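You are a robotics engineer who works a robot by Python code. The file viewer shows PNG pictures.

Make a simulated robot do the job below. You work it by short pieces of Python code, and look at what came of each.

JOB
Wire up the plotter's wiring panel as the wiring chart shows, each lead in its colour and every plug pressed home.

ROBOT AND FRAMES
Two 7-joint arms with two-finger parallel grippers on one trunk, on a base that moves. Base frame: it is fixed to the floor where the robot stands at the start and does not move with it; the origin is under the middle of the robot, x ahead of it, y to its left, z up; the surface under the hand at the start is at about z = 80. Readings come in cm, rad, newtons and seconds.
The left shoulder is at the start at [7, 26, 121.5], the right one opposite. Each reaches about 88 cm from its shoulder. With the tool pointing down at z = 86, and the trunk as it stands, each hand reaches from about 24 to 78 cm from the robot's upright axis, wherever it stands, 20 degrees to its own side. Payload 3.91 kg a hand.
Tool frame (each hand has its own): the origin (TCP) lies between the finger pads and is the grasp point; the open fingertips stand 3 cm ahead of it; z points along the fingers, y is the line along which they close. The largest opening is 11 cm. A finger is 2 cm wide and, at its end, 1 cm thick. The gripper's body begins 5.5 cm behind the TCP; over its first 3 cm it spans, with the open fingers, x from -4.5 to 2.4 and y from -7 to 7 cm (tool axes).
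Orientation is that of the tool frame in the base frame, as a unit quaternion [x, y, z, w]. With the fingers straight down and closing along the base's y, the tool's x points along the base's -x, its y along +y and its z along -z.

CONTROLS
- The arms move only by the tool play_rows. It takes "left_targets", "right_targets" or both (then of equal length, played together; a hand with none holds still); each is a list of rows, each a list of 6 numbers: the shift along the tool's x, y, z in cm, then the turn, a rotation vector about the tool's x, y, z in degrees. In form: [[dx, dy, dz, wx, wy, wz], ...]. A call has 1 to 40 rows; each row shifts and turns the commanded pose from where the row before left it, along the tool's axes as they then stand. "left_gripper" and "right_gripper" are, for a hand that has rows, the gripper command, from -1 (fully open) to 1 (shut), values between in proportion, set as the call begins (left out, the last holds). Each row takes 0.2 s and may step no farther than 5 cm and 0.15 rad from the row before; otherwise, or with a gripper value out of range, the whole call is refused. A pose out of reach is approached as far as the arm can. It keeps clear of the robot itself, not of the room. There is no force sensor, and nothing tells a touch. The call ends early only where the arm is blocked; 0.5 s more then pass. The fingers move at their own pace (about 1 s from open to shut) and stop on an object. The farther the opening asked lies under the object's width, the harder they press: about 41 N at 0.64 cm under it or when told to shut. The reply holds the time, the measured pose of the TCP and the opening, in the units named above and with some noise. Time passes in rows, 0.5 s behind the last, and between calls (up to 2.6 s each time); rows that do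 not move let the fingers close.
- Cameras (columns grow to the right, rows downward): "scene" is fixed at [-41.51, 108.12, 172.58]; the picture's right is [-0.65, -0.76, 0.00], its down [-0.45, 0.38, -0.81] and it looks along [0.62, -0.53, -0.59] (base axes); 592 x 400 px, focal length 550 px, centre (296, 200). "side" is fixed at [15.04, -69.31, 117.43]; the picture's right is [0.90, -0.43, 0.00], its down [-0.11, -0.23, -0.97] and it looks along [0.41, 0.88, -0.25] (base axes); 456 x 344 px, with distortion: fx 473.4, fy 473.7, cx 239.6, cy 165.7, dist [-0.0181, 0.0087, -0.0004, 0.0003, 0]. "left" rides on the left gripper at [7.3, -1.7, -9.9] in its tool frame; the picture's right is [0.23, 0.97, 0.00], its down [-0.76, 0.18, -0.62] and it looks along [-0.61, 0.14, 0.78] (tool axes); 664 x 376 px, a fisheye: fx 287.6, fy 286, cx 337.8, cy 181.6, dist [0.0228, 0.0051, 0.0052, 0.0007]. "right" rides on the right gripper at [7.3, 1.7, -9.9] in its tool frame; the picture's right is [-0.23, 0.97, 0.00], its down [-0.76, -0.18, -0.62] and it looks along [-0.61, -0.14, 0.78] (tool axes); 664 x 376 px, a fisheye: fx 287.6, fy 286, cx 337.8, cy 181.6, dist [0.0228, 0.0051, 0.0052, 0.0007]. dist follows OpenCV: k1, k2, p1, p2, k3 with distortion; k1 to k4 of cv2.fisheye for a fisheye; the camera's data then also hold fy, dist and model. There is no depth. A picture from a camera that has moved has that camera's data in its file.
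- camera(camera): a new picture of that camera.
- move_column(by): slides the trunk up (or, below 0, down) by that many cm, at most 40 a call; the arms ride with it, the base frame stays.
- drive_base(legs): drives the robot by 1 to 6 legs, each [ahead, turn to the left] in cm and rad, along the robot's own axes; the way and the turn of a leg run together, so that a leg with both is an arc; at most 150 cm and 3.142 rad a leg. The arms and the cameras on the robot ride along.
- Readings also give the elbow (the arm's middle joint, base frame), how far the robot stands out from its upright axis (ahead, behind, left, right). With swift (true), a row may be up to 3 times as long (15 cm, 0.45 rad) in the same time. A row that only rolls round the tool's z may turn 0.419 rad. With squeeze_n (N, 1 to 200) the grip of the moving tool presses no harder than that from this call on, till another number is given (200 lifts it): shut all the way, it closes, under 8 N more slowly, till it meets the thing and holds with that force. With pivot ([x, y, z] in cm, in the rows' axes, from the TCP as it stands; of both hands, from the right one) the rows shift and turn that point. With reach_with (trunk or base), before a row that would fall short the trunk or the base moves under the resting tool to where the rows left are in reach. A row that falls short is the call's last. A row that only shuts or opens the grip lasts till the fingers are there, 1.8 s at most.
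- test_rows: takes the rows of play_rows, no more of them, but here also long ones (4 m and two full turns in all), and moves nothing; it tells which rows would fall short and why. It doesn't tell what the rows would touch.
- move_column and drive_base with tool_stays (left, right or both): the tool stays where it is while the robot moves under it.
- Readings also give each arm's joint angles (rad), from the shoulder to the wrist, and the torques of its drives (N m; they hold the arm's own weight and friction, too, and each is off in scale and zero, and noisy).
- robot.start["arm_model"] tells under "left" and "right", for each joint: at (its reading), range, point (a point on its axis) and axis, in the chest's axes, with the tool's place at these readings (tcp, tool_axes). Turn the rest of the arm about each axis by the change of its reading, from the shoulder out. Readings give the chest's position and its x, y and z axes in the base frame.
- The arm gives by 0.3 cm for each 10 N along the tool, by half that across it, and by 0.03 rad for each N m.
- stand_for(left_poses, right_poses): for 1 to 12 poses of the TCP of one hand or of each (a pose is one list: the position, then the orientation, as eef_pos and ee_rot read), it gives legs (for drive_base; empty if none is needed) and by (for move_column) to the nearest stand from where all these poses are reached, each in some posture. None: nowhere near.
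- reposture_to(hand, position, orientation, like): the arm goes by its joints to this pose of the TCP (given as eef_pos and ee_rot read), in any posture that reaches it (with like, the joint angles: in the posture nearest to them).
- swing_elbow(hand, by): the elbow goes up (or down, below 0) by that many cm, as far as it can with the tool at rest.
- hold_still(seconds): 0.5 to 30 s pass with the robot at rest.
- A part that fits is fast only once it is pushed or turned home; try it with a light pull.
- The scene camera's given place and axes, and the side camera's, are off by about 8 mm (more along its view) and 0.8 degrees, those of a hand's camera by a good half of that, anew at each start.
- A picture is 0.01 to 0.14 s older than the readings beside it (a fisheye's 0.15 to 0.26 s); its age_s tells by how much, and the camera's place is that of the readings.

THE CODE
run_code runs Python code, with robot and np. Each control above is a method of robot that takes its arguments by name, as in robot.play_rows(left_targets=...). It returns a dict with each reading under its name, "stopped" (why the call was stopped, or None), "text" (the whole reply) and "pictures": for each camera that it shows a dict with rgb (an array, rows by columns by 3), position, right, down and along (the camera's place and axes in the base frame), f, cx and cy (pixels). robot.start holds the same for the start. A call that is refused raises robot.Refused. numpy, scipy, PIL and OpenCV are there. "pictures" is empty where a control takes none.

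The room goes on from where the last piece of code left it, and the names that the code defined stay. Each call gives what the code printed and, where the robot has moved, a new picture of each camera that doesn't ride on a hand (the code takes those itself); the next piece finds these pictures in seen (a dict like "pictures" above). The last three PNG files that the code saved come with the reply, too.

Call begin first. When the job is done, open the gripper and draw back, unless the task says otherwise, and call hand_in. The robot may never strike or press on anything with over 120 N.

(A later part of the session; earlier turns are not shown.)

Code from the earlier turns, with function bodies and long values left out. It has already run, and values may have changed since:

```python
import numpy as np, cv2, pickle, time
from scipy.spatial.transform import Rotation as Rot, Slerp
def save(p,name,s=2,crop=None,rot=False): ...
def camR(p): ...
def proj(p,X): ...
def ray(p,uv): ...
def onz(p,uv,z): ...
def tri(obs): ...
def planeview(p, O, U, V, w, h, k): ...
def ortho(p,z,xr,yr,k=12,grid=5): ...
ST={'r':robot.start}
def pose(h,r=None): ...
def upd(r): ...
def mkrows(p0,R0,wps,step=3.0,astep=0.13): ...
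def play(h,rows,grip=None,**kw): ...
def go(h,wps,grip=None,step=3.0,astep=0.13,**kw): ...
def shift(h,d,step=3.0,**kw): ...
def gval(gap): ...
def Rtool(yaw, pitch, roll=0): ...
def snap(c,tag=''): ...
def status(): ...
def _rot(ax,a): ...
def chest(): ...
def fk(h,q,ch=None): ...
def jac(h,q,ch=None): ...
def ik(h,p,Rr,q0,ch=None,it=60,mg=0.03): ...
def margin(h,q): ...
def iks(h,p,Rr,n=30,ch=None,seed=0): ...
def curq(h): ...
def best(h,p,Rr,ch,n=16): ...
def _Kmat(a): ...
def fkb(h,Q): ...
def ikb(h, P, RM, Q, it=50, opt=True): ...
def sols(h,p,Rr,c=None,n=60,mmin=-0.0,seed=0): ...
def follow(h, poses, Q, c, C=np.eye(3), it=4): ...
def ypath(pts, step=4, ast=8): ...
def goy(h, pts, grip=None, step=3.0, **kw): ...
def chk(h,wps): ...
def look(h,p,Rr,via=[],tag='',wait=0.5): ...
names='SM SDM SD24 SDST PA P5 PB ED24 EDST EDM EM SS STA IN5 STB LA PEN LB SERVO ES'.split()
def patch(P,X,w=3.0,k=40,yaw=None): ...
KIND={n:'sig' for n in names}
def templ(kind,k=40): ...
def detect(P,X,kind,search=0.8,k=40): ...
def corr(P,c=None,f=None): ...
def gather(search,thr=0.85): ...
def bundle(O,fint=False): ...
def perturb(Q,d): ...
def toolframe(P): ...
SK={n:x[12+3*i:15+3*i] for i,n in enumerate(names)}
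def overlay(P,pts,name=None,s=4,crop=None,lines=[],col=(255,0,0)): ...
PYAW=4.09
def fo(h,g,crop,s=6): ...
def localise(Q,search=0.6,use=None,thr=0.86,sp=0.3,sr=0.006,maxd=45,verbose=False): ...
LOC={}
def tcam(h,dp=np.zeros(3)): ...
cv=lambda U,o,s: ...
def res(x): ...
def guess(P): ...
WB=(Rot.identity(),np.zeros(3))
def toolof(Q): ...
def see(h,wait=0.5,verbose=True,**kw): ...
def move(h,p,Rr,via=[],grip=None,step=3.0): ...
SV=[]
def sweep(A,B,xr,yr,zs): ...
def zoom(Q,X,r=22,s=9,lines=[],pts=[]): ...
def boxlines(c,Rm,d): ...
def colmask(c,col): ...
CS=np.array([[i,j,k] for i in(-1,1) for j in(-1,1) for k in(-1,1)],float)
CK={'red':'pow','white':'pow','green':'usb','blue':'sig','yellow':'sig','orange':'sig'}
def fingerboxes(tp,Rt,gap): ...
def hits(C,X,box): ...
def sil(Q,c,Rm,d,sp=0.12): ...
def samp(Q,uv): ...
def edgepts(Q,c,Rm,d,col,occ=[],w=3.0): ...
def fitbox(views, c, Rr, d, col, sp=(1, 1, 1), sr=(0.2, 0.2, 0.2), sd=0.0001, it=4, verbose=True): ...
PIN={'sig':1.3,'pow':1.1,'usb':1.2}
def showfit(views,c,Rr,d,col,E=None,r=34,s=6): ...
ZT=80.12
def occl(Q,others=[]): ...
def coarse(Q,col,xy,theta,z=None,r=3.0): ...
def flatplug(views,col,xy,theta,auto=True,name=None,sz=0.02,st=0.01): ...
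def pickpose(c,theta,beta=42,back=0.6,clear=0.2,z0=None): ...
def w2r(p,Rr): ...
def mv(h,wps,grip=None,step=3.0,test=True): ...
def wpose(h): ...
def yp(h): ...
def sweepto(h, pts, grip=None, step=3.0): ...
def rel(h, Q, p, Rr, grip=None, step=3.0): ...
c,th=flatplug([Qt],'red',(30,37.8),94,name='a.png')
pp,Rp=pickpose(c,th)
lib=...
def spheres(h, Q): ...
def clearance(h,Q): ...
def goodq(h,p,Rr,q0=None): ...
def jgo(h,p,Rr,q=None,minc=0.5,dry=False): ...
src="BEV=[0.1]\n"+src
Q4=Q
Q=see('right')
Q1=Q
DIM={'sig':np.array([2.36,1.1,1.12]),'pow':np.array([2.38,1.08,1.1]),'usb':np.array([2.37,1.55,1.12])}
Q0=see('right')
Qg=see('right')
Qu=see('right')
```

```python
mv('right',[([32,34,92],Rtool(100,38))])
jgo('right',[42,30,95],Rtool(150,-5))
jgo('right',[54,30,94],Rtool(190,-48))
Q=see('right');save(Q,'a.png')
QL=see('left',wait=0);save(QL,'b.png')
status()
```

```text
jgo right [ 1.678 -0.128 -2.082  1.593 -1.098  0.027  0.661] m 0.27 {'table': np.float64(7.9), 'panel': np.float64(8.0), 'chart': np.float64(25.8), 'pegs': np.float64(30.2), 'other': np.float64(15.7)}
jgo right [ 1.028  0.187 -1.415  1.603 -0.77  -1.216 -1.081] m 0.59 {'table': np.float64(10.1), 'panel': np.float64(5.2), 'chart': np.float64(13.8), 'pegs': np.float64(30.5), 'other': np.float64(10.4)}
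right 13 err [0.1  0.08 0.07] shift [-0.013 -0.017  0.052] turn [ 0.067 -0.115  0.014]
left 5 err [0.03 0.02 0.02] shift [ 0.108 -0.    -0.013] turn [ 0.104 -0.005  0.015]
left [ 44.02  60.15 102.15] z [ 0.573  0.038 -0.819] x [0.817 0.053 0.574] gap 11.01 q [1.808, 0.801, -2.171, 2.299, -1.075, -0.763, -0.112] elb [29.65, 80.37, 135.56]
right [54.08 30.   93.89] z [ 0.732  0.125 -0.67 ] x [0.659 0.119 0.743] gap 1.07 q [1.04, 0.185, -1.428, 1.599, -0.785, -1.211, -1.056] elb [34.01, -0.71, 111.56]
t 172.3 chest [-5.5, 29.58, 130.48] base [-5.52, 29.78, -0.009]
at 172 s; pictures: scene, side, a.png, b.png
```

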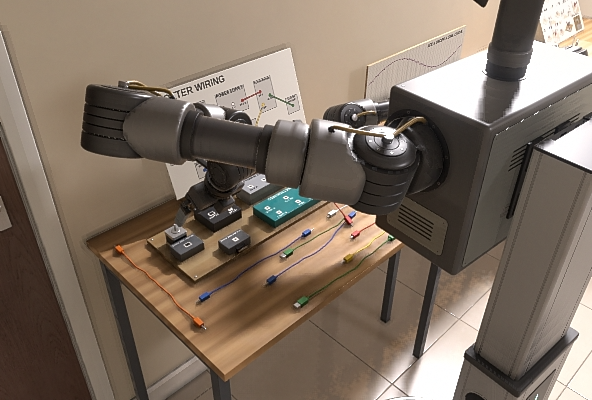

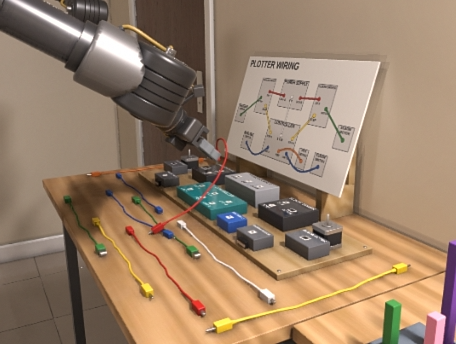

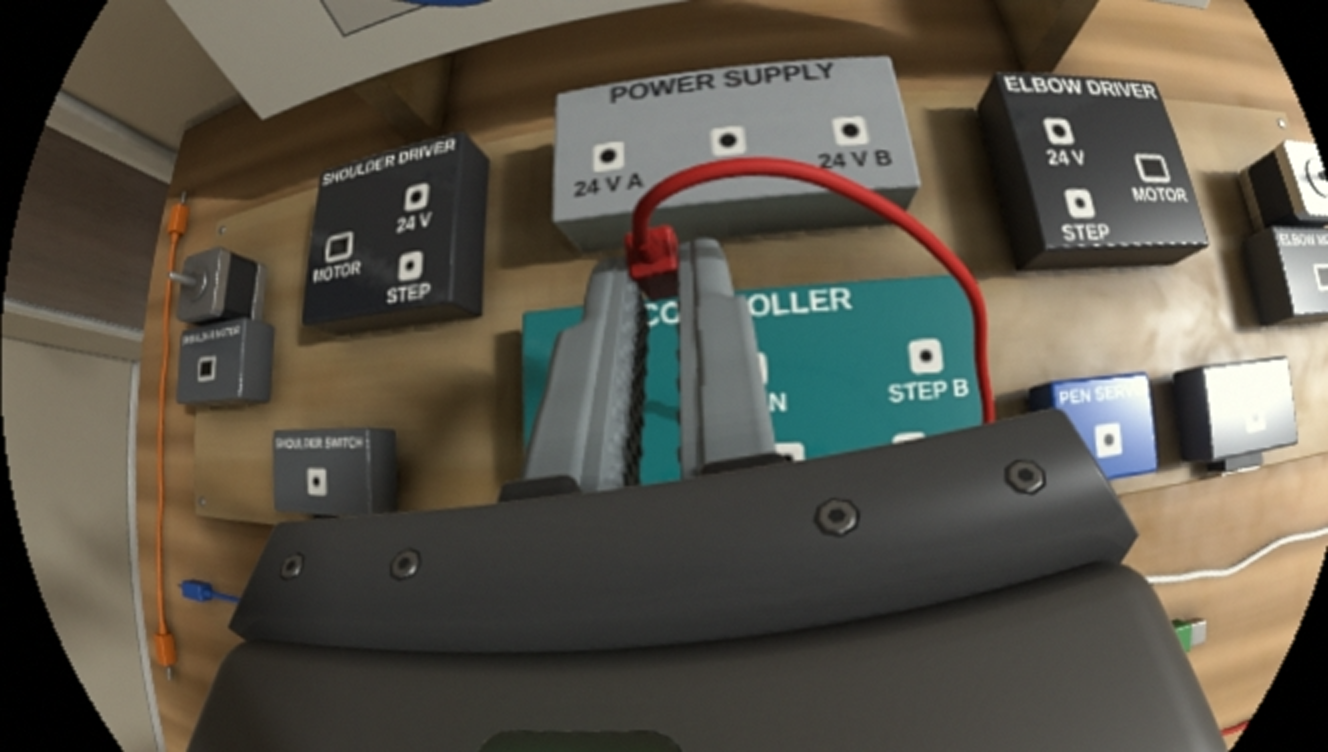

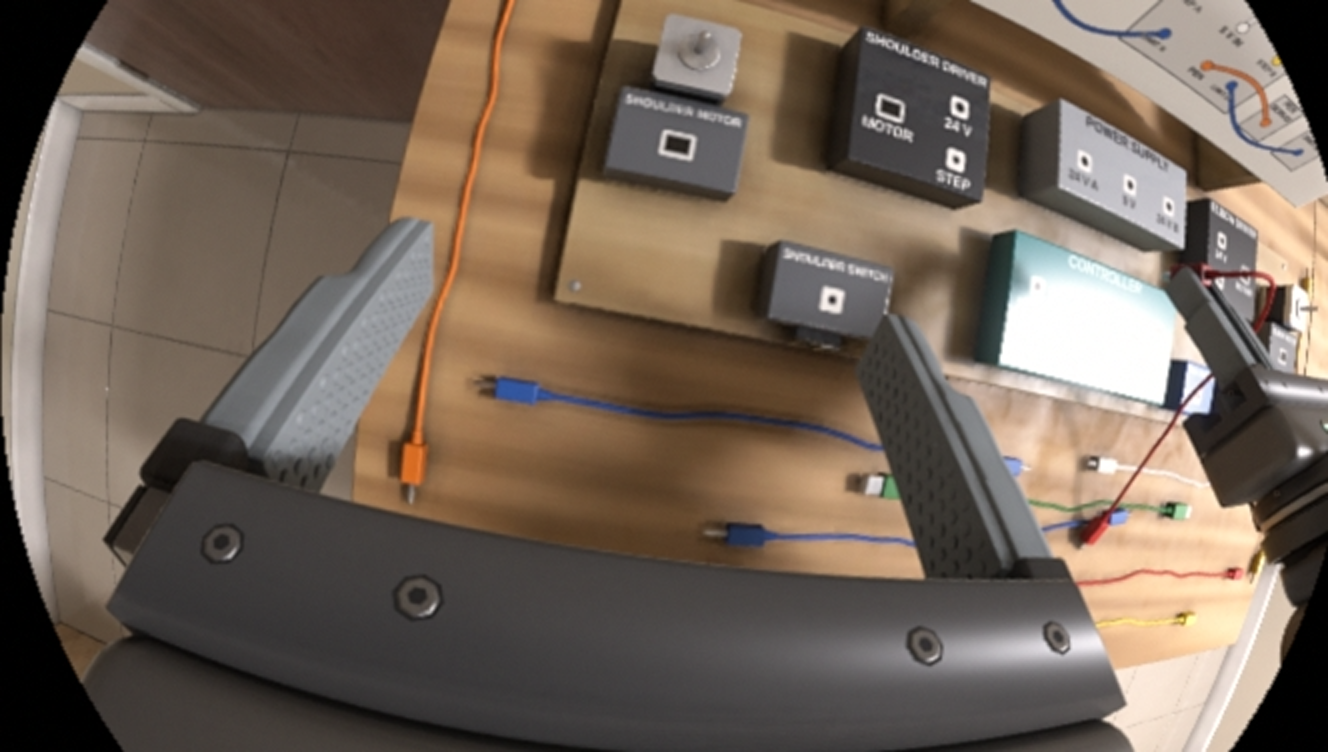

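```python
lib = r'''
HOLD={}
def sethold(h,col,Q,c,theta):
    tp,Rt=toolof(Q);ct=Rt.inv().apply(c-tp);ct[1]=0
    v=Rt.inv().apply([np.cos(np.radians(theta)),np.sin(np.radians(theta)),0]);v[1]=0;v/=np.linalg.norm(v)
    HOLD[h]=dict(col=col,c=ct,R=Rot.from_matrix(np.stack([v,[0,1,0],np.cross(v,[0,1,0])],1)));print('hold',ct,'angle %.1f'%np.degrees(np.arctan2(-v[0],v[2])))
def plugat(h,Q):
    tp,Rt=toolof(Q);H=HOLD[h];return tp+Rt.apply(H['c']),Rt*H['R']
def tipof(h,Q):
    c,Rr=plugat(h,Q);return c+Rr.apply([1.2+PIN[CK[HOLD[h]['col']]],0,0])
def inspose(h,sock,psi,dz):
    # tool pose with the pin straight down, its tip dz over the socket; psi: way the fingers point
    H=HOLD[h];a=np.radians(psi);zt=-np.array([np.cos(a),np.sin(a),0]);x=np.array([0,0,-1.])
    Rpl=Rot.from_matrix(np.stack([x,np.cross(zt,x),zt],1));c=SK[sock]+[0,0,dz+1.2+PIN[CK[H['col']]]]
    Rt=Rpl*H['R'].inv();return c-Rt.apply(H['c']),Rt
def refit(h,Q,others,name='a.png',keep=True,sp=(0.3,0.05,0.2),sr=(0.02,0.08,0.02),r=34,s=7):
    H=HOLD[h];col=H['col'];c,Rr=plugat(h,Q);own=occl(Q)
    V=[(Q,own)]+[(q,occl(q,own)) for q in others]
    c2,R2,d,E=fitbox(V,c,Rr,DIM[CK[col]],col,sp=sp,sr=sr,it=5)
    if name: save(showfit(V,c2,R2,d,col,r=r,s=s),name,1)
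    tp,Rt=toolof(Q);ct=Rt.inv().apply(c2-tp);Rn=Rt.inv()*R2;v=Rn.apply([1,0,0])
    print('in hand',ct,'angle %.1f side %.1f'%(np.degrees(np.arctan2(-v[0],v[2])),np.degrees(np.arcsin(v[1]))))
    if keep: H['c'],H['R']=ct,Rn
    return c2,R2
'''
open('lib13.py','w').write(lib); exec(lib)
sethold('right','red',Qg,c-[0,0,0.12],th)
p,Rr=inspose('right','PA',10,2.0);print(p,Rr.apply([0,0,1]))
mv('right',[(p,Rr)])
jgo('left',[57,52,94],Rtool(272,18))
QL=see('left');Q=see('right',wait=0)
refit('right',Q,[QL],keep=False);save(QL,'b.png',rot=True)
```

```text
hold [0.391 0.    2.985] angle 47.6
[61.431 33.811 91.533] [ 0.727  0.128 -0.675]
jgo left [ 1.547  0.481 -1.991  1.214 -0.918  0.339  0.863] m 0.55 {'table': np.float64(10.4), 'panel': np.float64(5.0), 'chart': np.float64(7.3), 'pegs': np.float64(76.8), 'other': np.float64(9.1)}
left 3 err [0.02 0.02 0.01] shift [ 0.079  0.103 -0.015] turn [-0.099  0.06  -0.02 ]
right 6 err [0.14 0.07 0.06] shift [ 0.081  0.022 -0.104] turn [ 0.103 -0.015  0.093]
fit n [18, 17] med 0.12 dpos [-0.135  0.068 -0.011] drot [0.3 0.9 4.4] sig [0.026 0.026 0.013] [1.  0.8 1.9]
in hand [0.499 0.068 2.903] angle 46.7 side 4.4
at 177 s; pictures: scene, side, a.png, b.png
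```

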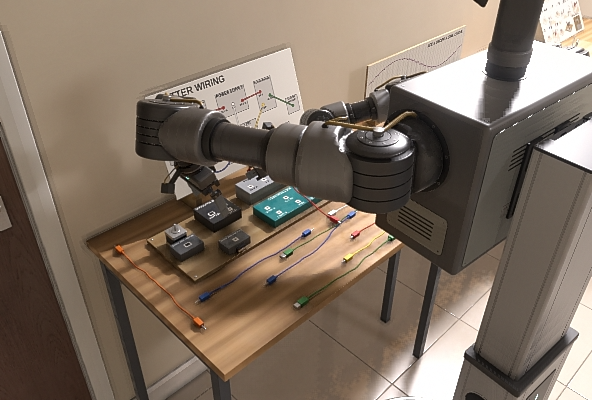

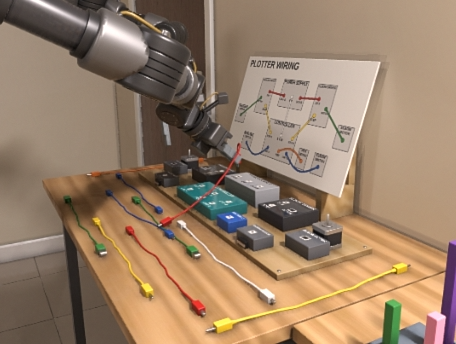

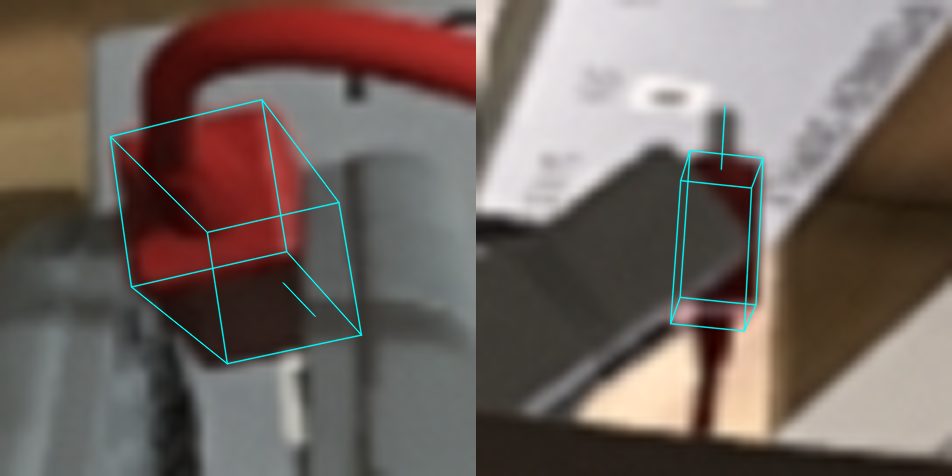

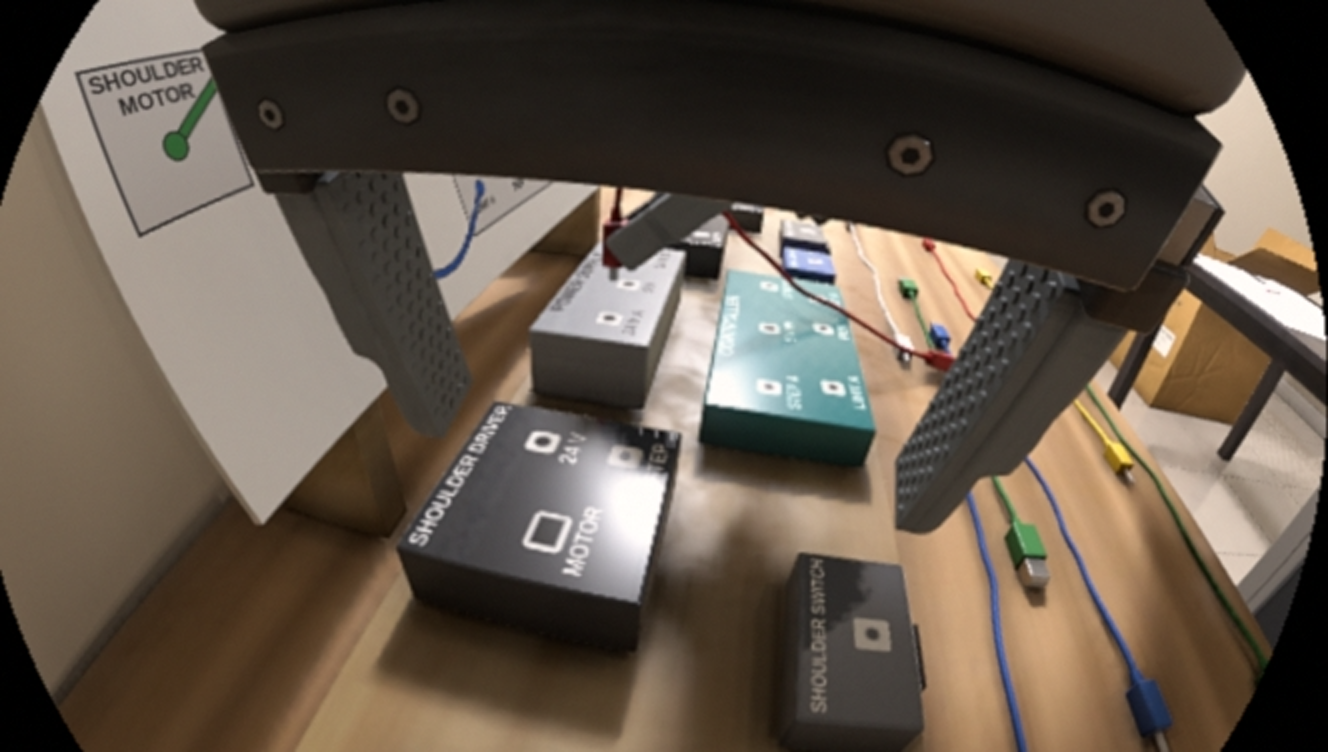

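```python
lib = r'''
def templ0(kind,k=40):
    n=140;s=3
    x,y=np.meshgrid((np.arange(n*s)-(n*s-1)/2)/k/s,(np.arange(n*s)-(n*s-1)/2)/k/s)
    T=np.full(x.shape,0.35)
    if kind=='usb':
        T[(abs(x)<0.9)&(abs(y)<0.7)]=1;T[(abs(x)<0.68)&(abs(y)<0.48)]=0.12
    else:
        T[(abs(x)<0.675)&(abs(y)<0.675)]=1;T[np.hypot(x,y)<(0.36 if kind=='pow' else 0.26)]=0.12
    return cv2.resize(T,(n,n),interpolation=cv2.INTER_AREA).astype(np.float32)
TM0={k:templ0(k) for k in('usb','pow','sig')}
def detect(P,X,kind,search=0.8,k=40):
    uv=proj(P,X)
    if not(8<uv[0]<656 and 8<uv[1]<368): return None
    w=round((2.1+2*search)*k/2)*2/k+1e-6
    im,ex,ey=patch(P,X,w,k);g=im.astype(np.float32).min(2)
    J=np.stack([proj(P,X-ey/k)-uv,proj(P,X-ex/k)-uv],1);Si=J.T@J/0.8**2
    a=np.stack(np.meshgrid(np.arange(-24,25),np.arange(-24,25)),-1);Kn=np.exp(-0.5*((a@Si)*a).sum(-1)).astype(np.float32)
    T=cv2.filter2D(TM0[kind],-1,Kn/Kn.sum());nx,ny=(41,33) if kind=='usb' else (32,32);T=T[70-ny:70+ny,70-nx:70+nx]
    M=cv2.matchTemplate(g,T,cv2.TM_CCOEFF_NORMED);j,i=np.unravel_index(M.argmax(),M.shape)
    if not(0<i<M.shape[1]-1 and 0<j<M.shape[0]-1): return None
    di=0.5*(M[j,i-1]-M[j,i+1])/(M[j,i-1]-2*M[j,i]+M[j,i+1]);dj=0.5*(M[j-1,i]-M[j+1,i])/(M[j-1,i]-2*M[j,i]+M[j+1,i])
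    Y=X-ey*(i+di-(M.shape[1]-1)/2)/k-ex*(j+dj-(M.shape[0]-1)/2)/k
    return proj(P,Y),float(M[j,i]),Y
def asif(Qold,Q):
    R_=dict(Qold)
    for k in('position','right','down','along'):R_[k]=Q[k]
    return R_
'''
open('lib14.py','w').write(lib); exec(lib)
for q in(QL,Q):
    print([(n,round(r[1],2),(r[0]-proj(q,SK[n])).round(2).tolist()) for n in names for r in [detect(q,SK[n],KIND[n],0.3)] if r and r[1]>0.6])
QL=localise(guess(QL['raw']),verbose=True);Q=localise(guess(Q['raw']),verbose=True)
Qprev=[q for i,q in sorted(LOC.items()) if q['cam']=='right'][-2]
cc,Rr=plugat('right',Q);tp,Rt=toolof(Q);ims=[]
for qq in(Qg,Qu,Qprev,Q):
    V=[(asif(qq,Q),occl(Q)),(QL,occl(QL,occl(Q)))]
    c2,R2,d,E=fitbox(V,cc,Rr,DIM['pow'],'red',sp=(.3,.1,.2),sr=(.002,.05,.002),it=5);print('   ',Rt.inv().apply(c2-tp))
    im=zoom(V[0][0],c2,24,7,boxlines(c2,R2.as_matrix(),d));u=proj(Q,c2).round()-24
    for e in E[0][1]: cv2.circle(im,tuple(((e-u+0.5)*7).astype(int)),2,(255,255,0),-1)
    ims.append(im)
save(np.hstack(ims),'a.png',1)
```

```text
[('SDM', 0.95, [-0.02, 0.02]), ('SD24', 0.93, [0.02, -0.01]), ('PA', 0.83, [-0.1, 0.22]), ('P5', 0.8, [-0.14, 0.27]), ('EDST', 0.7, [-0.39, 0.24]), ('SS', 0.98, [-0.0, -0.0]), ('STA', 0.89, [0.19, 0.23]), ('IN5', 0.87, [-0.04, 0.32]), ('STB', 0.88, [-0.1, 0.25]), ('LA', 0.93, [-0.14, 0.27]), ('PEN', 0.88, [-0.17, 0.28]), ('SERVO', 0.76, [-0.3, 0.2]), ('ES', 0.76, [-0.16, 0.3])]
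[('SM', 0.97, [-0.02, 0.07]), ('SDM', 0.95, [-0.01, 0.04]), ('SD24', 0.92, [0.0, -0.06]), ('SDST', 0.91, [-0.03, -0.15]), ('PB', 0.92, [0.0, 0.04]), ('ED24', 0.86, [-0.06, 0.23]), ('SERVO', 0.97, [-0.0, 0.0])]
left 8 err [0.26 0.07 0.06] shift [0.057 0.073 0.006] turn [ 0.006  0.001 -0.002]
right 6 err [0.15 0.07 0.05] shift [ 0.076  0.026 -0.104] turn [ 0.094 -0.028  0.094]
fit n [5, 15] med 0.19 dpos [-0.13  -0.026  0.096] drot [ 0.   2.9 -0. ] sig [0.023 0.018 0.018] [0.1 0.9 0.1]
    [ 0.423 -0.026  2.827]
fit n [20, 15] med 0.28 dpos [-0.143 -0.008  0.023] drot [ 0.  -0.6  0. ] sig [0.023 0.01  0.014] [0.1 0.9 0.1]
    [ 0.482 -0.008  2.872]
fit n [18, 14] med 0.20 dpos [-0.166 -0.011 -0.001] drot [ 0.  -0.1  0. ] sig [0.024 0.012 0.012] [0.1 0.8 0.1]
    [ 0.514 -0.011  2.874]
fit n [18, 15] med 0.16 dpos [-0.154  0.002  0.001] drot [0.  0.3 0. ] sig [0.022 0.012 0.012] [0.1 0.8 0.1]
    [0.504 0.002 2.88 ]
at 177 s; pictures: a.png
```

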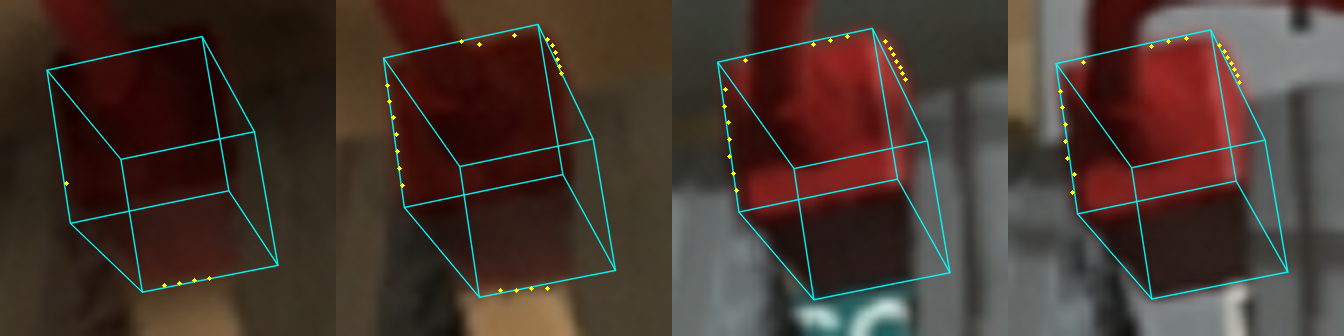

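```python
lib = r'''
def fmt(v): return '['+' '.join('%.2f'%a for a in v)+']'
def servo(h,sock,psi,dz,tol=0.035,n=10,Q=None,off=(0,0,0)):
    for i in range(n):
        if Q is None or i: Q=see(h,wait=0,verbose=False)
        p,Rr=inspose(h,sock,psi,dz);p=p+off;tp,Rt=toolof(Q)
        e=SK[sock]+[0,0,dz]+off-tipof(h,Q);ea=np.degrees((Rr*Rt.inv()).magnitude())
        print(' servo',fmt(e),'%.1f deg'%ea,Q['nobs'])
        if Q['nobs']<2: raise Exception('too few sockets seen')
        if np.hypot(*e[:2])<tol and abs(e[2])<0.13 and ea<0.8: return Q
        if i==n-1: break
        if ea>0.4: rel(h,Q,p,Rr,step=1.5)
        else: rel(h,Q,tp+e*(1 if np.linalg.norm(e)>0.2 else 0.8),Rt,step=1.5)
    return Q
def sidepic(h,Q,QL,sock,r=34,s=7):
    c,Rr=plugat(h,Q);d=DIM[CK[HOLD[h]['col']]]
    L=boxlines(c,Rr.as_matrix(),d)+[(c+Rr.apply([1.2,0,0]),tipof(h,Q))]
    X=SK[sock]+[0,0,1.0];a=zoom(QL,X,r,s);b=zoom(QL,X,r,s,L,[SK[sock]])
    if QL['down'][2]>0: a,b=a[::-1,::-1],b[::-1,::-1]
    return np.hstack([a,b,zoom(Q,X,r,s)])
'''
open('lib15.py','w').write(lib); exec(lib)
HOLD['right']['c']=np.array([0.5,-0.005,2.876])
Q=servo('right','PA',10,0.25)
QL=see('left',wait=0)
save(sidepic('right',Q,QL,'PA'),'a.png',1)
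print(ST['r']['right_joint torques'])
```

```text
servo [0.19 -0.19 -2.00] 0.3 deg 6
 servo [-0.13 -0.05 -0.19] 0.3 deg 7
 servo [-0.06 -0.00 0.11] 0.3 deg 6
 servo [-0.00 -0.04 0.16] 0.3 deg 7
 servo [-0.02 -0.06 0.08] 0.3 deg 6
 servo [-0.05 0.09 0.00] 0.3 deg 7
 servo [0.00 0.16 -0.08] 0.3 deg 7
 servo [0.04 0.08 -0.06] 0.3 deg 7
 servo [0.05 -0.07 -0.04] 0.3 deg 7
 servo [0.04 -0.11 0.08] 0.3 deg 7
left 8 err [0.24 0.23 0.1 ] shift [0.029 0.124 0.061] turn [ 0.039 -0.019  0.   ]
[33.52, -3.17, 9.73, 1.52, 1.51, -0.22, 0.01]
at 182 s; pictures: scene, side, a.png
```

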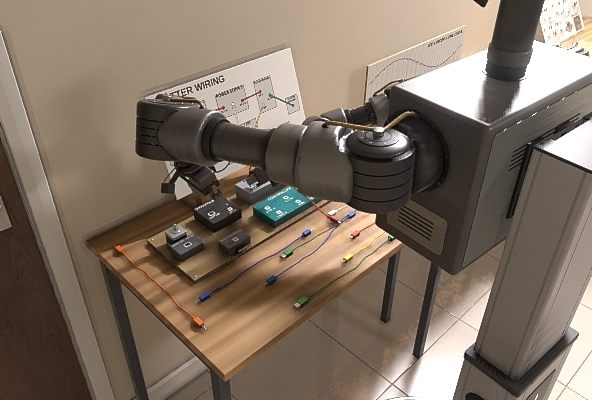

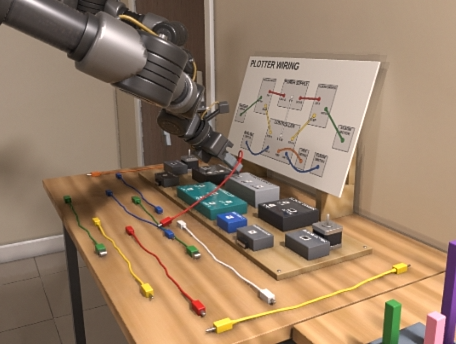

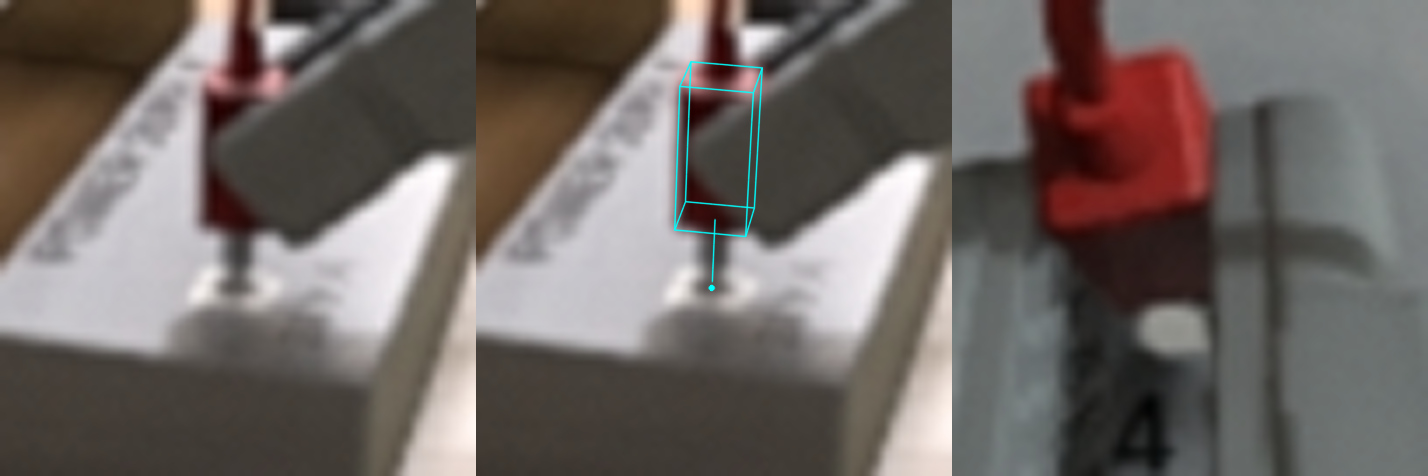

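```python
def tiperr(h,sock,Q): return tipof(h,Q)-SK[sock]
for i in range(3):
    Q=see('right',wait=0.5,verbose=False);print(fmt(tiperr('right','PA',Q)),ST['r']['right_joint torques'],ST['r']['chest position'])
for i in range(3):
    e=tiperr('right','PA',Q);tp,Rt=toolof(Q)
    rel('right',Q,tp+[-0.5*e[0],-0.5*e[1],-0.3],Rt);Q=see('right',wait=0.5,verbose=False)
    print(fmt(tiperr('right','PA',Q)),ST['r']['right_joint torques'],ST['r']['right_finger_gap'])
    if tiperr('right','PA',Q)[2]>e[2]-0.1: break
QL=see('left',wait=0)
save(sidepic('right',Q,QL,'PA'),'a.png',1)
```

```text
[0.06 0.06 0.23] [33.48, -3.19, 9.4, 1.94, 1.62, -0.36, 0.02] [-5.5, 29.58, 130.49]
[0.07 0.05 0.23] [33.27, -3.54, 9.52, 1.79, 1.64, -0.34, 0.01] [-5.5, 29.58, 130.49]
[0.06 0.05 0.23] [33.25, -3.62, 9.48, 1.74, 1.62, -0.37, 0.01] [-5.5, 29.58, 130.49]
[0.02 -0.00 -0.10] [32.88, -3.71, 9.61, 1.71, 1.59, -0.34, 0.0] 1.07
[0.00 0.01 -0.28] [29.79, -2.61, 7.87, 1.65, 0.76, -0.22, -0.02] 1.07
[0.00 0.02 -0.46] [28.33, -3.57, 7.35, 1.41, 0.63, 0.11, 0.01] 1.07
left 6 err [0.2  0.11 0.1 ] shift [0.018 0.063 0.009] turn [0.023 0.011 0.061]
at 186 s; pictures: scene, side, a.png
```

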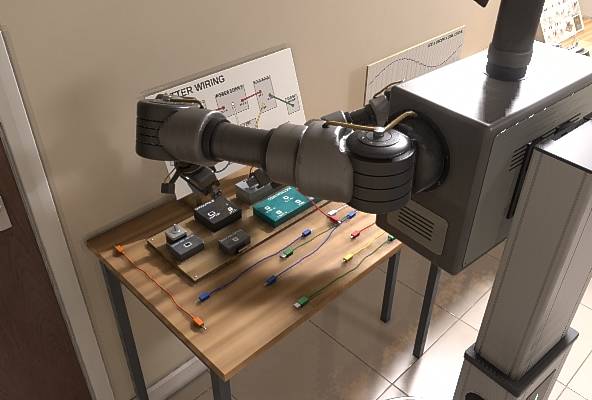

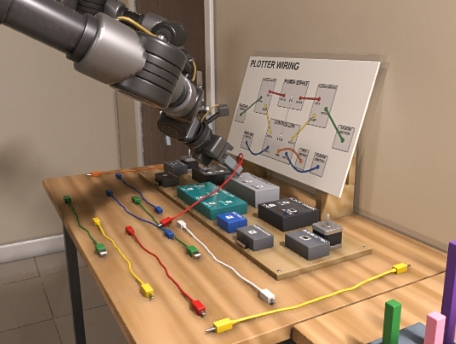

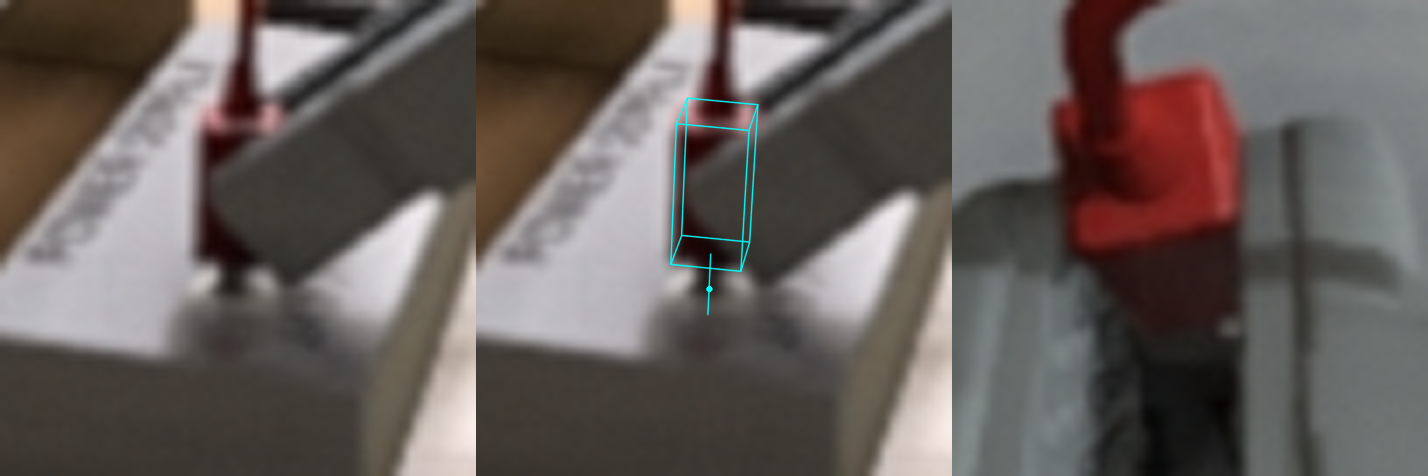

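```python
lib = r'''
def tau(h): return np.array(ST['r'][h+'_joint torques'],float)
def force(h,t0,X=None):
    # force on the tool (N), from the change of the torques
    p,Rm,pts,axs=fk(h,curq(h));X=p+Rm@np.array([-0.5,0,3.5])
    J=np.cross(axs,X-pts)/100;W=np.array([1,1,1,1,3,3,0.]);return -np.linalg.lstsq(J*W[:,None],(tau(h)-t0)*W,rcond=None)[0]
'''
open('lib16.py','w').write(lib); exec(lib)
t0=np.array([32.88, -3.71, 9.61, 1.71, 1.59, -0.34, 0.0]);print(force('right',t0))
for i in range(5):
    e=tiperr('right','PA',Q);tp,Rt=toolof(Q)
    rel('right',Q,tp+[0,0,-0.25],Rt);Q=see('right',wait=0.5,verbose=False);F=force('right',t0)
    print(fmt(tiperr('right','PA',Q)),'F',F.round(1),ST['r']['right_finger_gap'])
    if F[2]>25: break
QL=see('left',wait=0)
save(sidepic('right',Q,QL,'PA'),'a.png',1)
```

```text
[ 0.677 -0.59   6.666]
[0.00 0.02 -0.53] F [ 0.7 -2.1 10.9] 1.07
[0.01 0.02 -0.64] F [ 1.7 -2.3 14.7] 1.07
[0.01 0.02 -1.06] F [ 1.9 -1.3 12.5] 1.07
[0.01 0.02 -1.07] F [ 2.9 -1.3 16.4] 1.07
[0.02 0.02 -1.08] F [ 5.1 -0.7 23.2] 1.07
left 6 err [0.22 0.11 0.08] shift [0.061 0.115 0.027] turn [0.017 0.08  0.016]
at 191 s; pictures: scene, side, a.png
```

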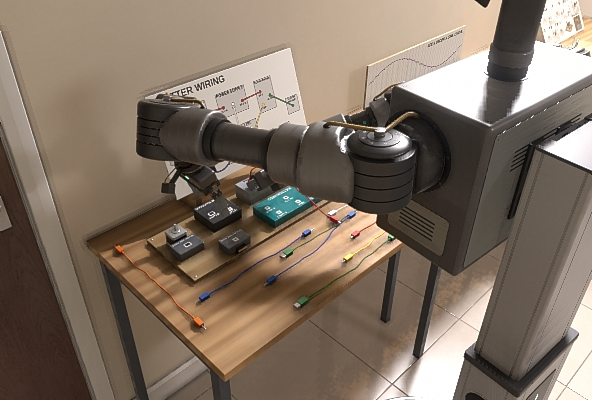

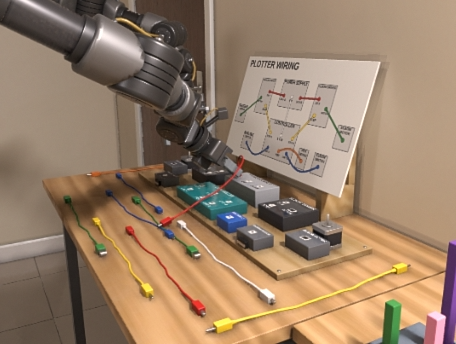

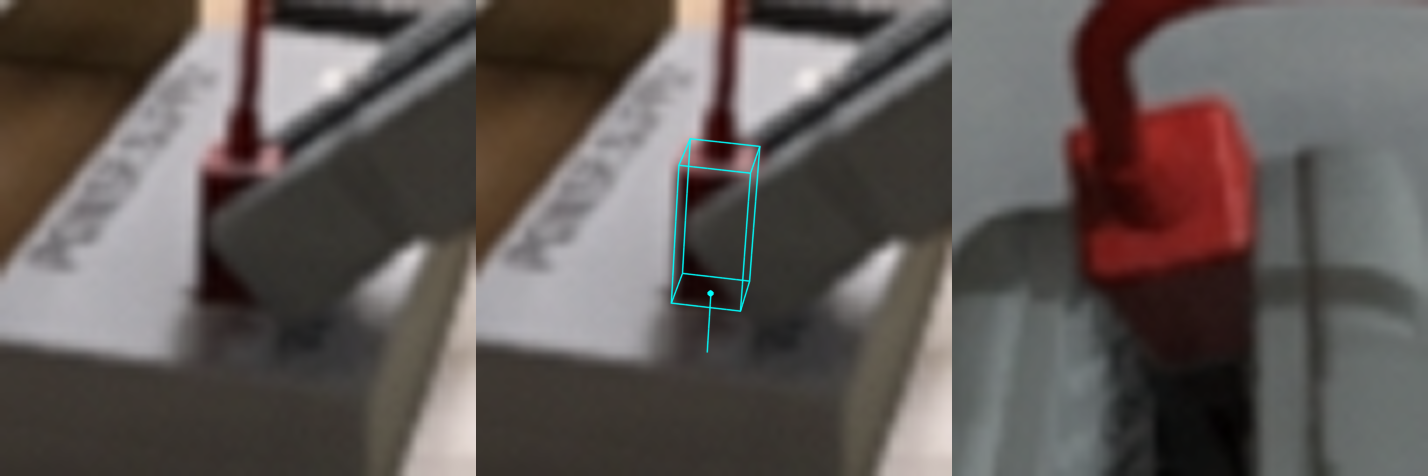

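```python
QLa=QL
tp,Rt=toolof(Q);rel('right',Q,tp+[0,0,0.8],Rt);Q=see('right',verbose=False);print('unloaded',fmt(tiperr('right','PA',Q)),force('right',t0).round(1))
play('right',[[0]*6],grip=gval(1.9));Q=see('right',verbose=False);print('open',fmt(tiperr('right','PA',Q)),force('right',t0).round(1))
QLb=see('left',wait=0,verbose=False)
Q=servo('right','PA',10,-0.55,tol=0.08,n=4,Q=Q)
play('right',[[0]*6],grip=1);Q=see('right',verbose=False);t0=tau('right');print('shut',fmt(tiperr('right','PA',Q)),ST['r']['right_finger_gap'])
for dz in(-0.4,-0.4,0.8,0.25):
    tp,Rt=toolof(Q);rel('right',Q,tp+[0,0,dz],Rt);Q=see('right',verbose=False);print(dz,fmt(tiperr('right','PA',Q)),force('right',t0).round(1))
    if dz<0: QLc=see('left',wait=0,verbose=False)
QLd=see('left',wait=0,verbose=False)
save(np.hstack([zoom(q,SK['PA']+[0,0,1],24,7,boxlines(SK['PA']+[0,0,1.2],Rot.from_euler('z',10,degrees=True).as_matrix(),[1.1,1.1,2.4]) if 0 else [])[::-1,::-1] for q in(QLa,QLb,QLc,QLd)]),'a.png',1)
```

```text
unloaded [0.00 0.02 -1.08] [1.8 1.  5. ]
open [-0.04 -0.07 -1.19] [ 0.1 -0.1 -0.3]
 servo [0.04 0.07 0.64] 0.5 deg 7
 servo [0.05 0.00 0.03] 0.1 deg 7
shut [-0.01 0.02 -0.52] 1.07
-0.4 [-0.00 0.02 -0.52] [ 0.1 -1.1 10. ]
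-0.4 [-0.00 0.02 -0.52] [ 1.8 -1.1 18.1]
0.8 [-0.00 0.02 -0.52] [-0.5  0.4 -4.8]
0.25 [-0.00 0.02 -0.51] [ -3.6   0.1 -11.6]
at 200 s; pictures: scene, side, a.png
```

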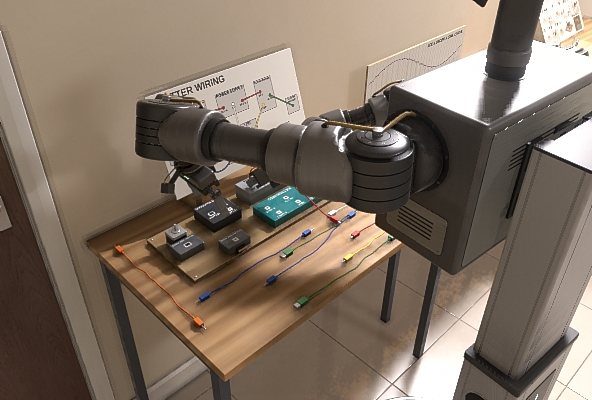

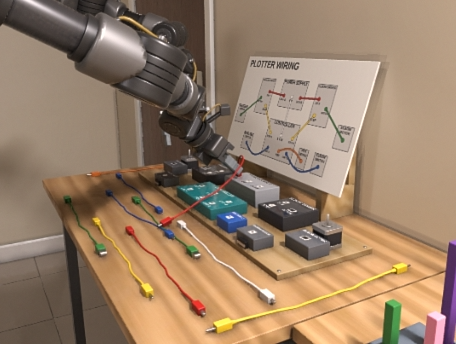

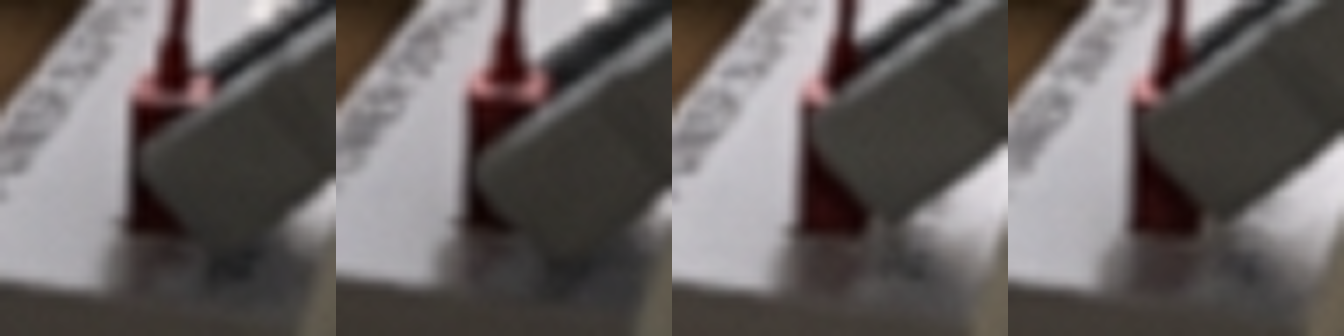

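```python
tp,Rt=toolof(Q);rel('right',Q,tp+[0,0,-0.35],Rt)
play('right',[[0]*6],grip=gval(2.4))
play('right',[[0,0,-2,0,0,0]]*3)
shift('right',[-2,0,5])
play('right',[[0]*6],grip=-1)
Q=see('right');save(Q,'a.png')
mv('left',[([52,52,96],Rtool(265,15)),([43,42,94],Rtool(265,15))])
QL=see('left');save(QL,'b.png',rot=True)
save(robot.camera(camera='side')['pictures']['side'],'c.png',4,(100,120,340,320))
```

```text
right 10 err [0.07 0.06 0.06] shift [ 0.01   0.067 -0.021] turn [ 0.048 -0.083  0.024]
left 7 err [0.13 0.12 0.1 ] shift [ 0.134  0.068 -0.063] turn [-0.131  0.004 -0.024]
at 207 s; pictures: scene, side, a.png, b.png, c.png
```

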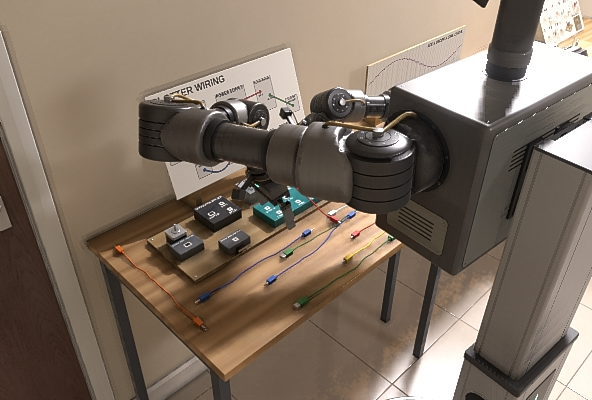

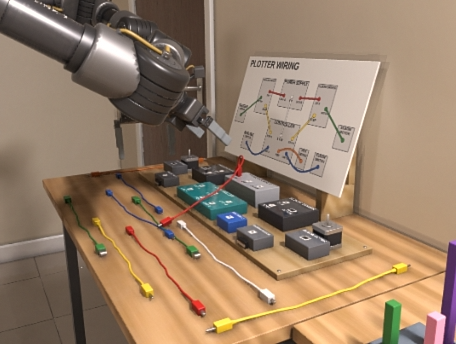

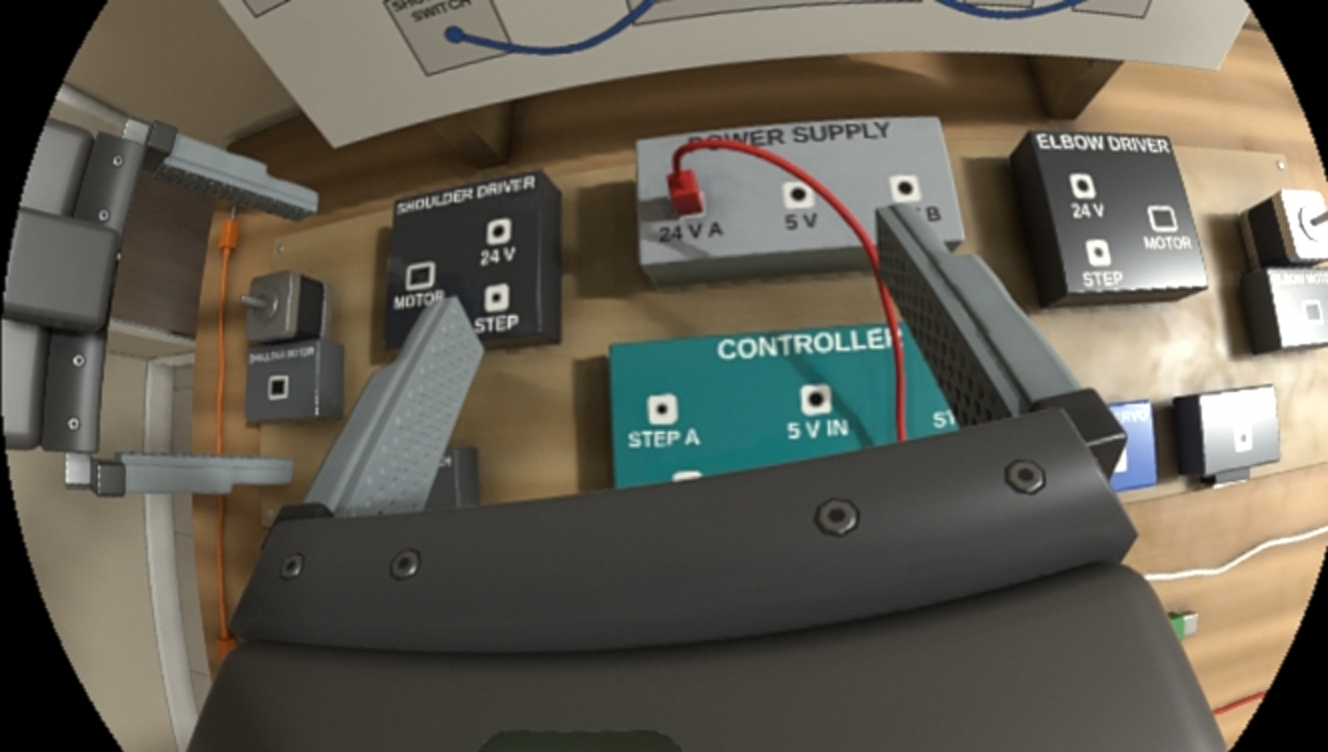

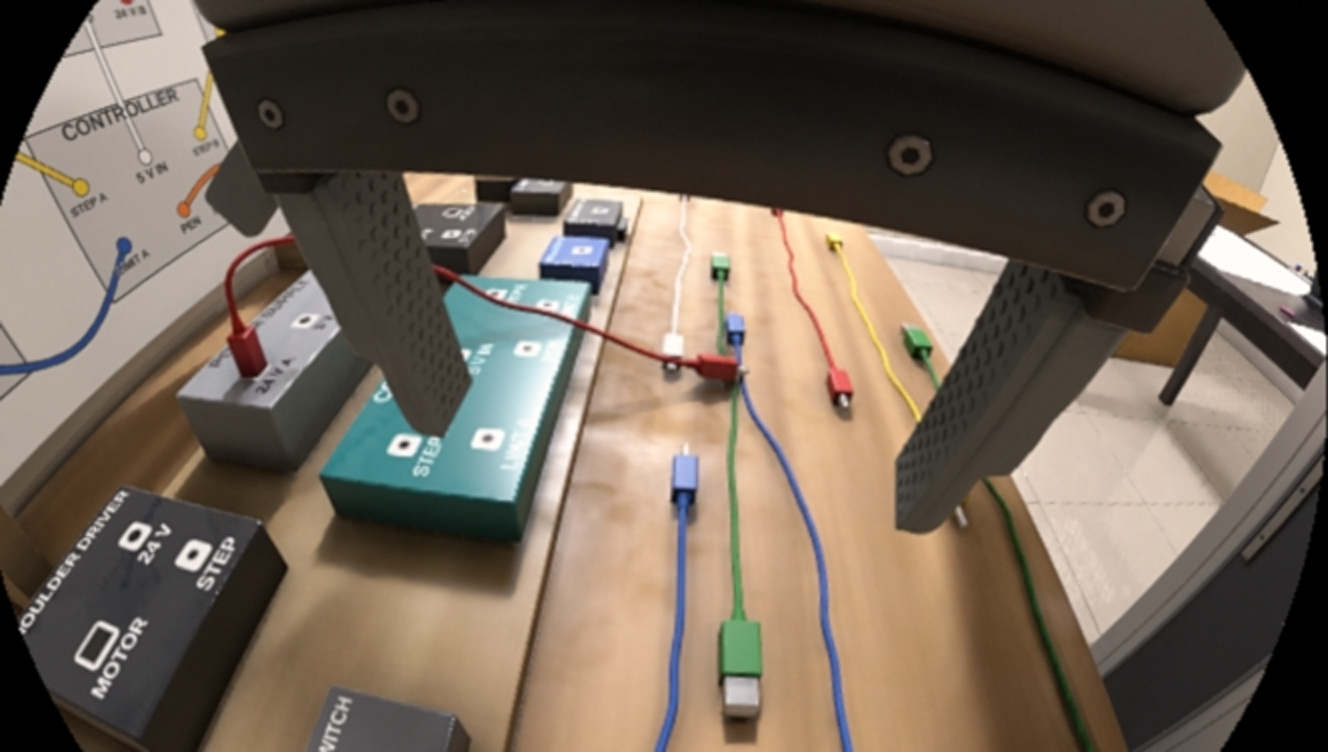

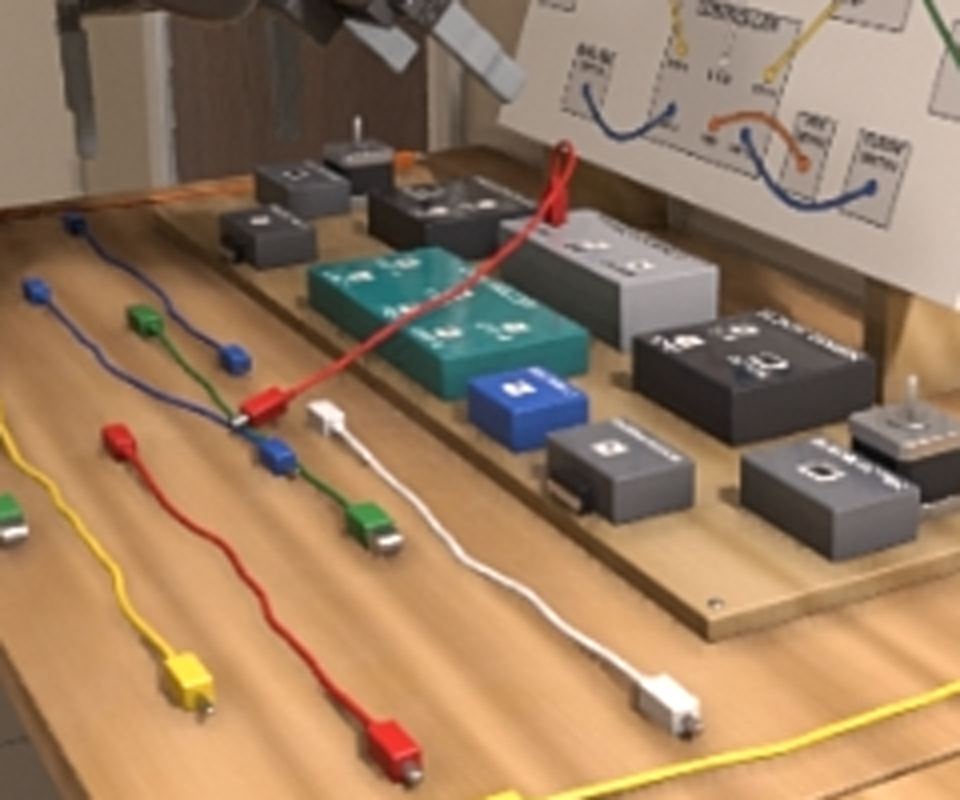

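```python
jgo('right',[41,20,96],Rtool(170,-15))
Q=see('right');save(Q,'b.png')
lib = r'''
def blob(Q,col,uv,r=25,k=5):
    u=np.round(uv).astype(int);x0,y0=max(u[0]-r,0),max(u[1]-r,0);im=cv2.resize(np.ascontiguousarray(Q['rgb'][y0:u[1]+r,x0:u[0]+r]),None,fx=3,fy=3,interpolation=cv2.INTER_CUBIC)
    m=cv2.morphologyEx(colmask(im,col).astype(np.uint8),cv2.MORPH_CLOSE,np.ones((5,5),np.uint8));dt=cv2.distanceTransform(m,cv2.DIST_L2,5)
    core=(dt>0.62*dt.max()).astype(np.uint8);n,lab,st,ce=cv2.connectedComponentsWithStats(core);i=1+np.argmax(st[1:,4])
    return (ce[i]+0.5)/3-0.5+[x0,y0]
def Rplug(theta,dip=0,roll=0): return Rot.from_euler('ZYX',[theta,dip,roll],degrees=True)
def hullscore(Q,M,c,Rr,d,occ=None):
    uv=proj(Q,c+(CS*(d/2-0.04))@Rr.as_matrix().T);hull=cv2.convexHull((uv*16).astype(np.int32));x0,y0=np.maximum(uv.min(0).astype(int)-3,0);x1,y1=uv.max(0).astype(int)+4
    sub=M[y0:y1,x0:x1]
    if sub.size==0: return 0
    m=np.zeros(sub.shape,np.uint8);cv2.fillConvexPoly(m,hull-np.array([x0,y0])*16,255,cv2.LINE_AA,4);return float((sub*m).sum()/255)
def freeplug(views,col,X,theta,dip=0,name='a.png',useblob=True,rolls=(0,25,-25,45),r=30,s=6):
    X=np.array(X,float);d=DIM[CK[col]]
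    if useblob:
        X,e=tri([(Q,blob(Q,col,proj(Q,X))) for Q in views]);print('blob',X,e)
    from scipy.optimize import minimize
    Ms=[cv2.GaussianBlur(colmask(Q['rgb'],col).astype(np.float32),(0,0),0.7)-0.5 for Q in views]
    ar=[(Q['f']/np.linalg.norm(X-Q['position']))**2 for Q in views]
    best=None
    for ro in rolls:
        f=lambda x:-sum(hullscore(Q,M,X+x[:3],Rplug(*(x[3:]*30+[theta,dip,ro])),d)/a for Q,M,a in zip(views,Ms,ar))
        s_=minimize(f,np.zeros(6),method='Nelder-Mead',options=dict(initial_simplex=np.r_[np.zeros((1,6)),np.eye(6)*0.35],maxfev=500,xatol=0.01,fatol=1e-3))
        if best is None or s_.fun<best[0]: best=(s_.fun,X+s_.x[:3],s_.x[3:]*30+[theta,dip,ro])
    V=[(Q,occl(Q)) for Q in views]
    c,Rr,d,E=fitbox(V,best[1],Rplug(*best[2]),d,col,sp=(.3,.3,.3),sr=(.2,.15,.15),it=4)
    a=Rr.as_euler('ZYX',degrees=True);a[0]=theta+(a[0]-theta+180)%360-180
    print('plug',c,'theta,dip,roll',a.round(1),'(coarse',best[2].round(),')')
    if name: save(showfit(V,c,Rr,d,col,r=r,s=s),name,1)
    return c,a
'''
open('lib17.py','w').write(lib); exec(lib)
QL=see('left',wait=0)
c,a=freeplug([Q,QL],'red',onz(QL,(664-716/2,376-367/2),81.3),180,20)
```

```text
jgo right [ 1.745  0.083 -2.167  1.984 -1.081 -0.297  0.445] m 0.38 {'table': np.float64(12.2), 'panel': np.float64(8.2), 'chart': np.float64(13.8), 'pegs': np.float64(33.2), 'other': np.float64(-1.7)}
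Traceback (most recent call last):
  File "code42", line 2, in <module>
    jgo('right',[41,20,96],Rtool(170,-15))
    ~~~^^^^^^^^^^^^^^^^^^^^^^^^^^^^^^^^^^^
Exception: too close
at 207 s; pictures: none, as the robot has not moved
```

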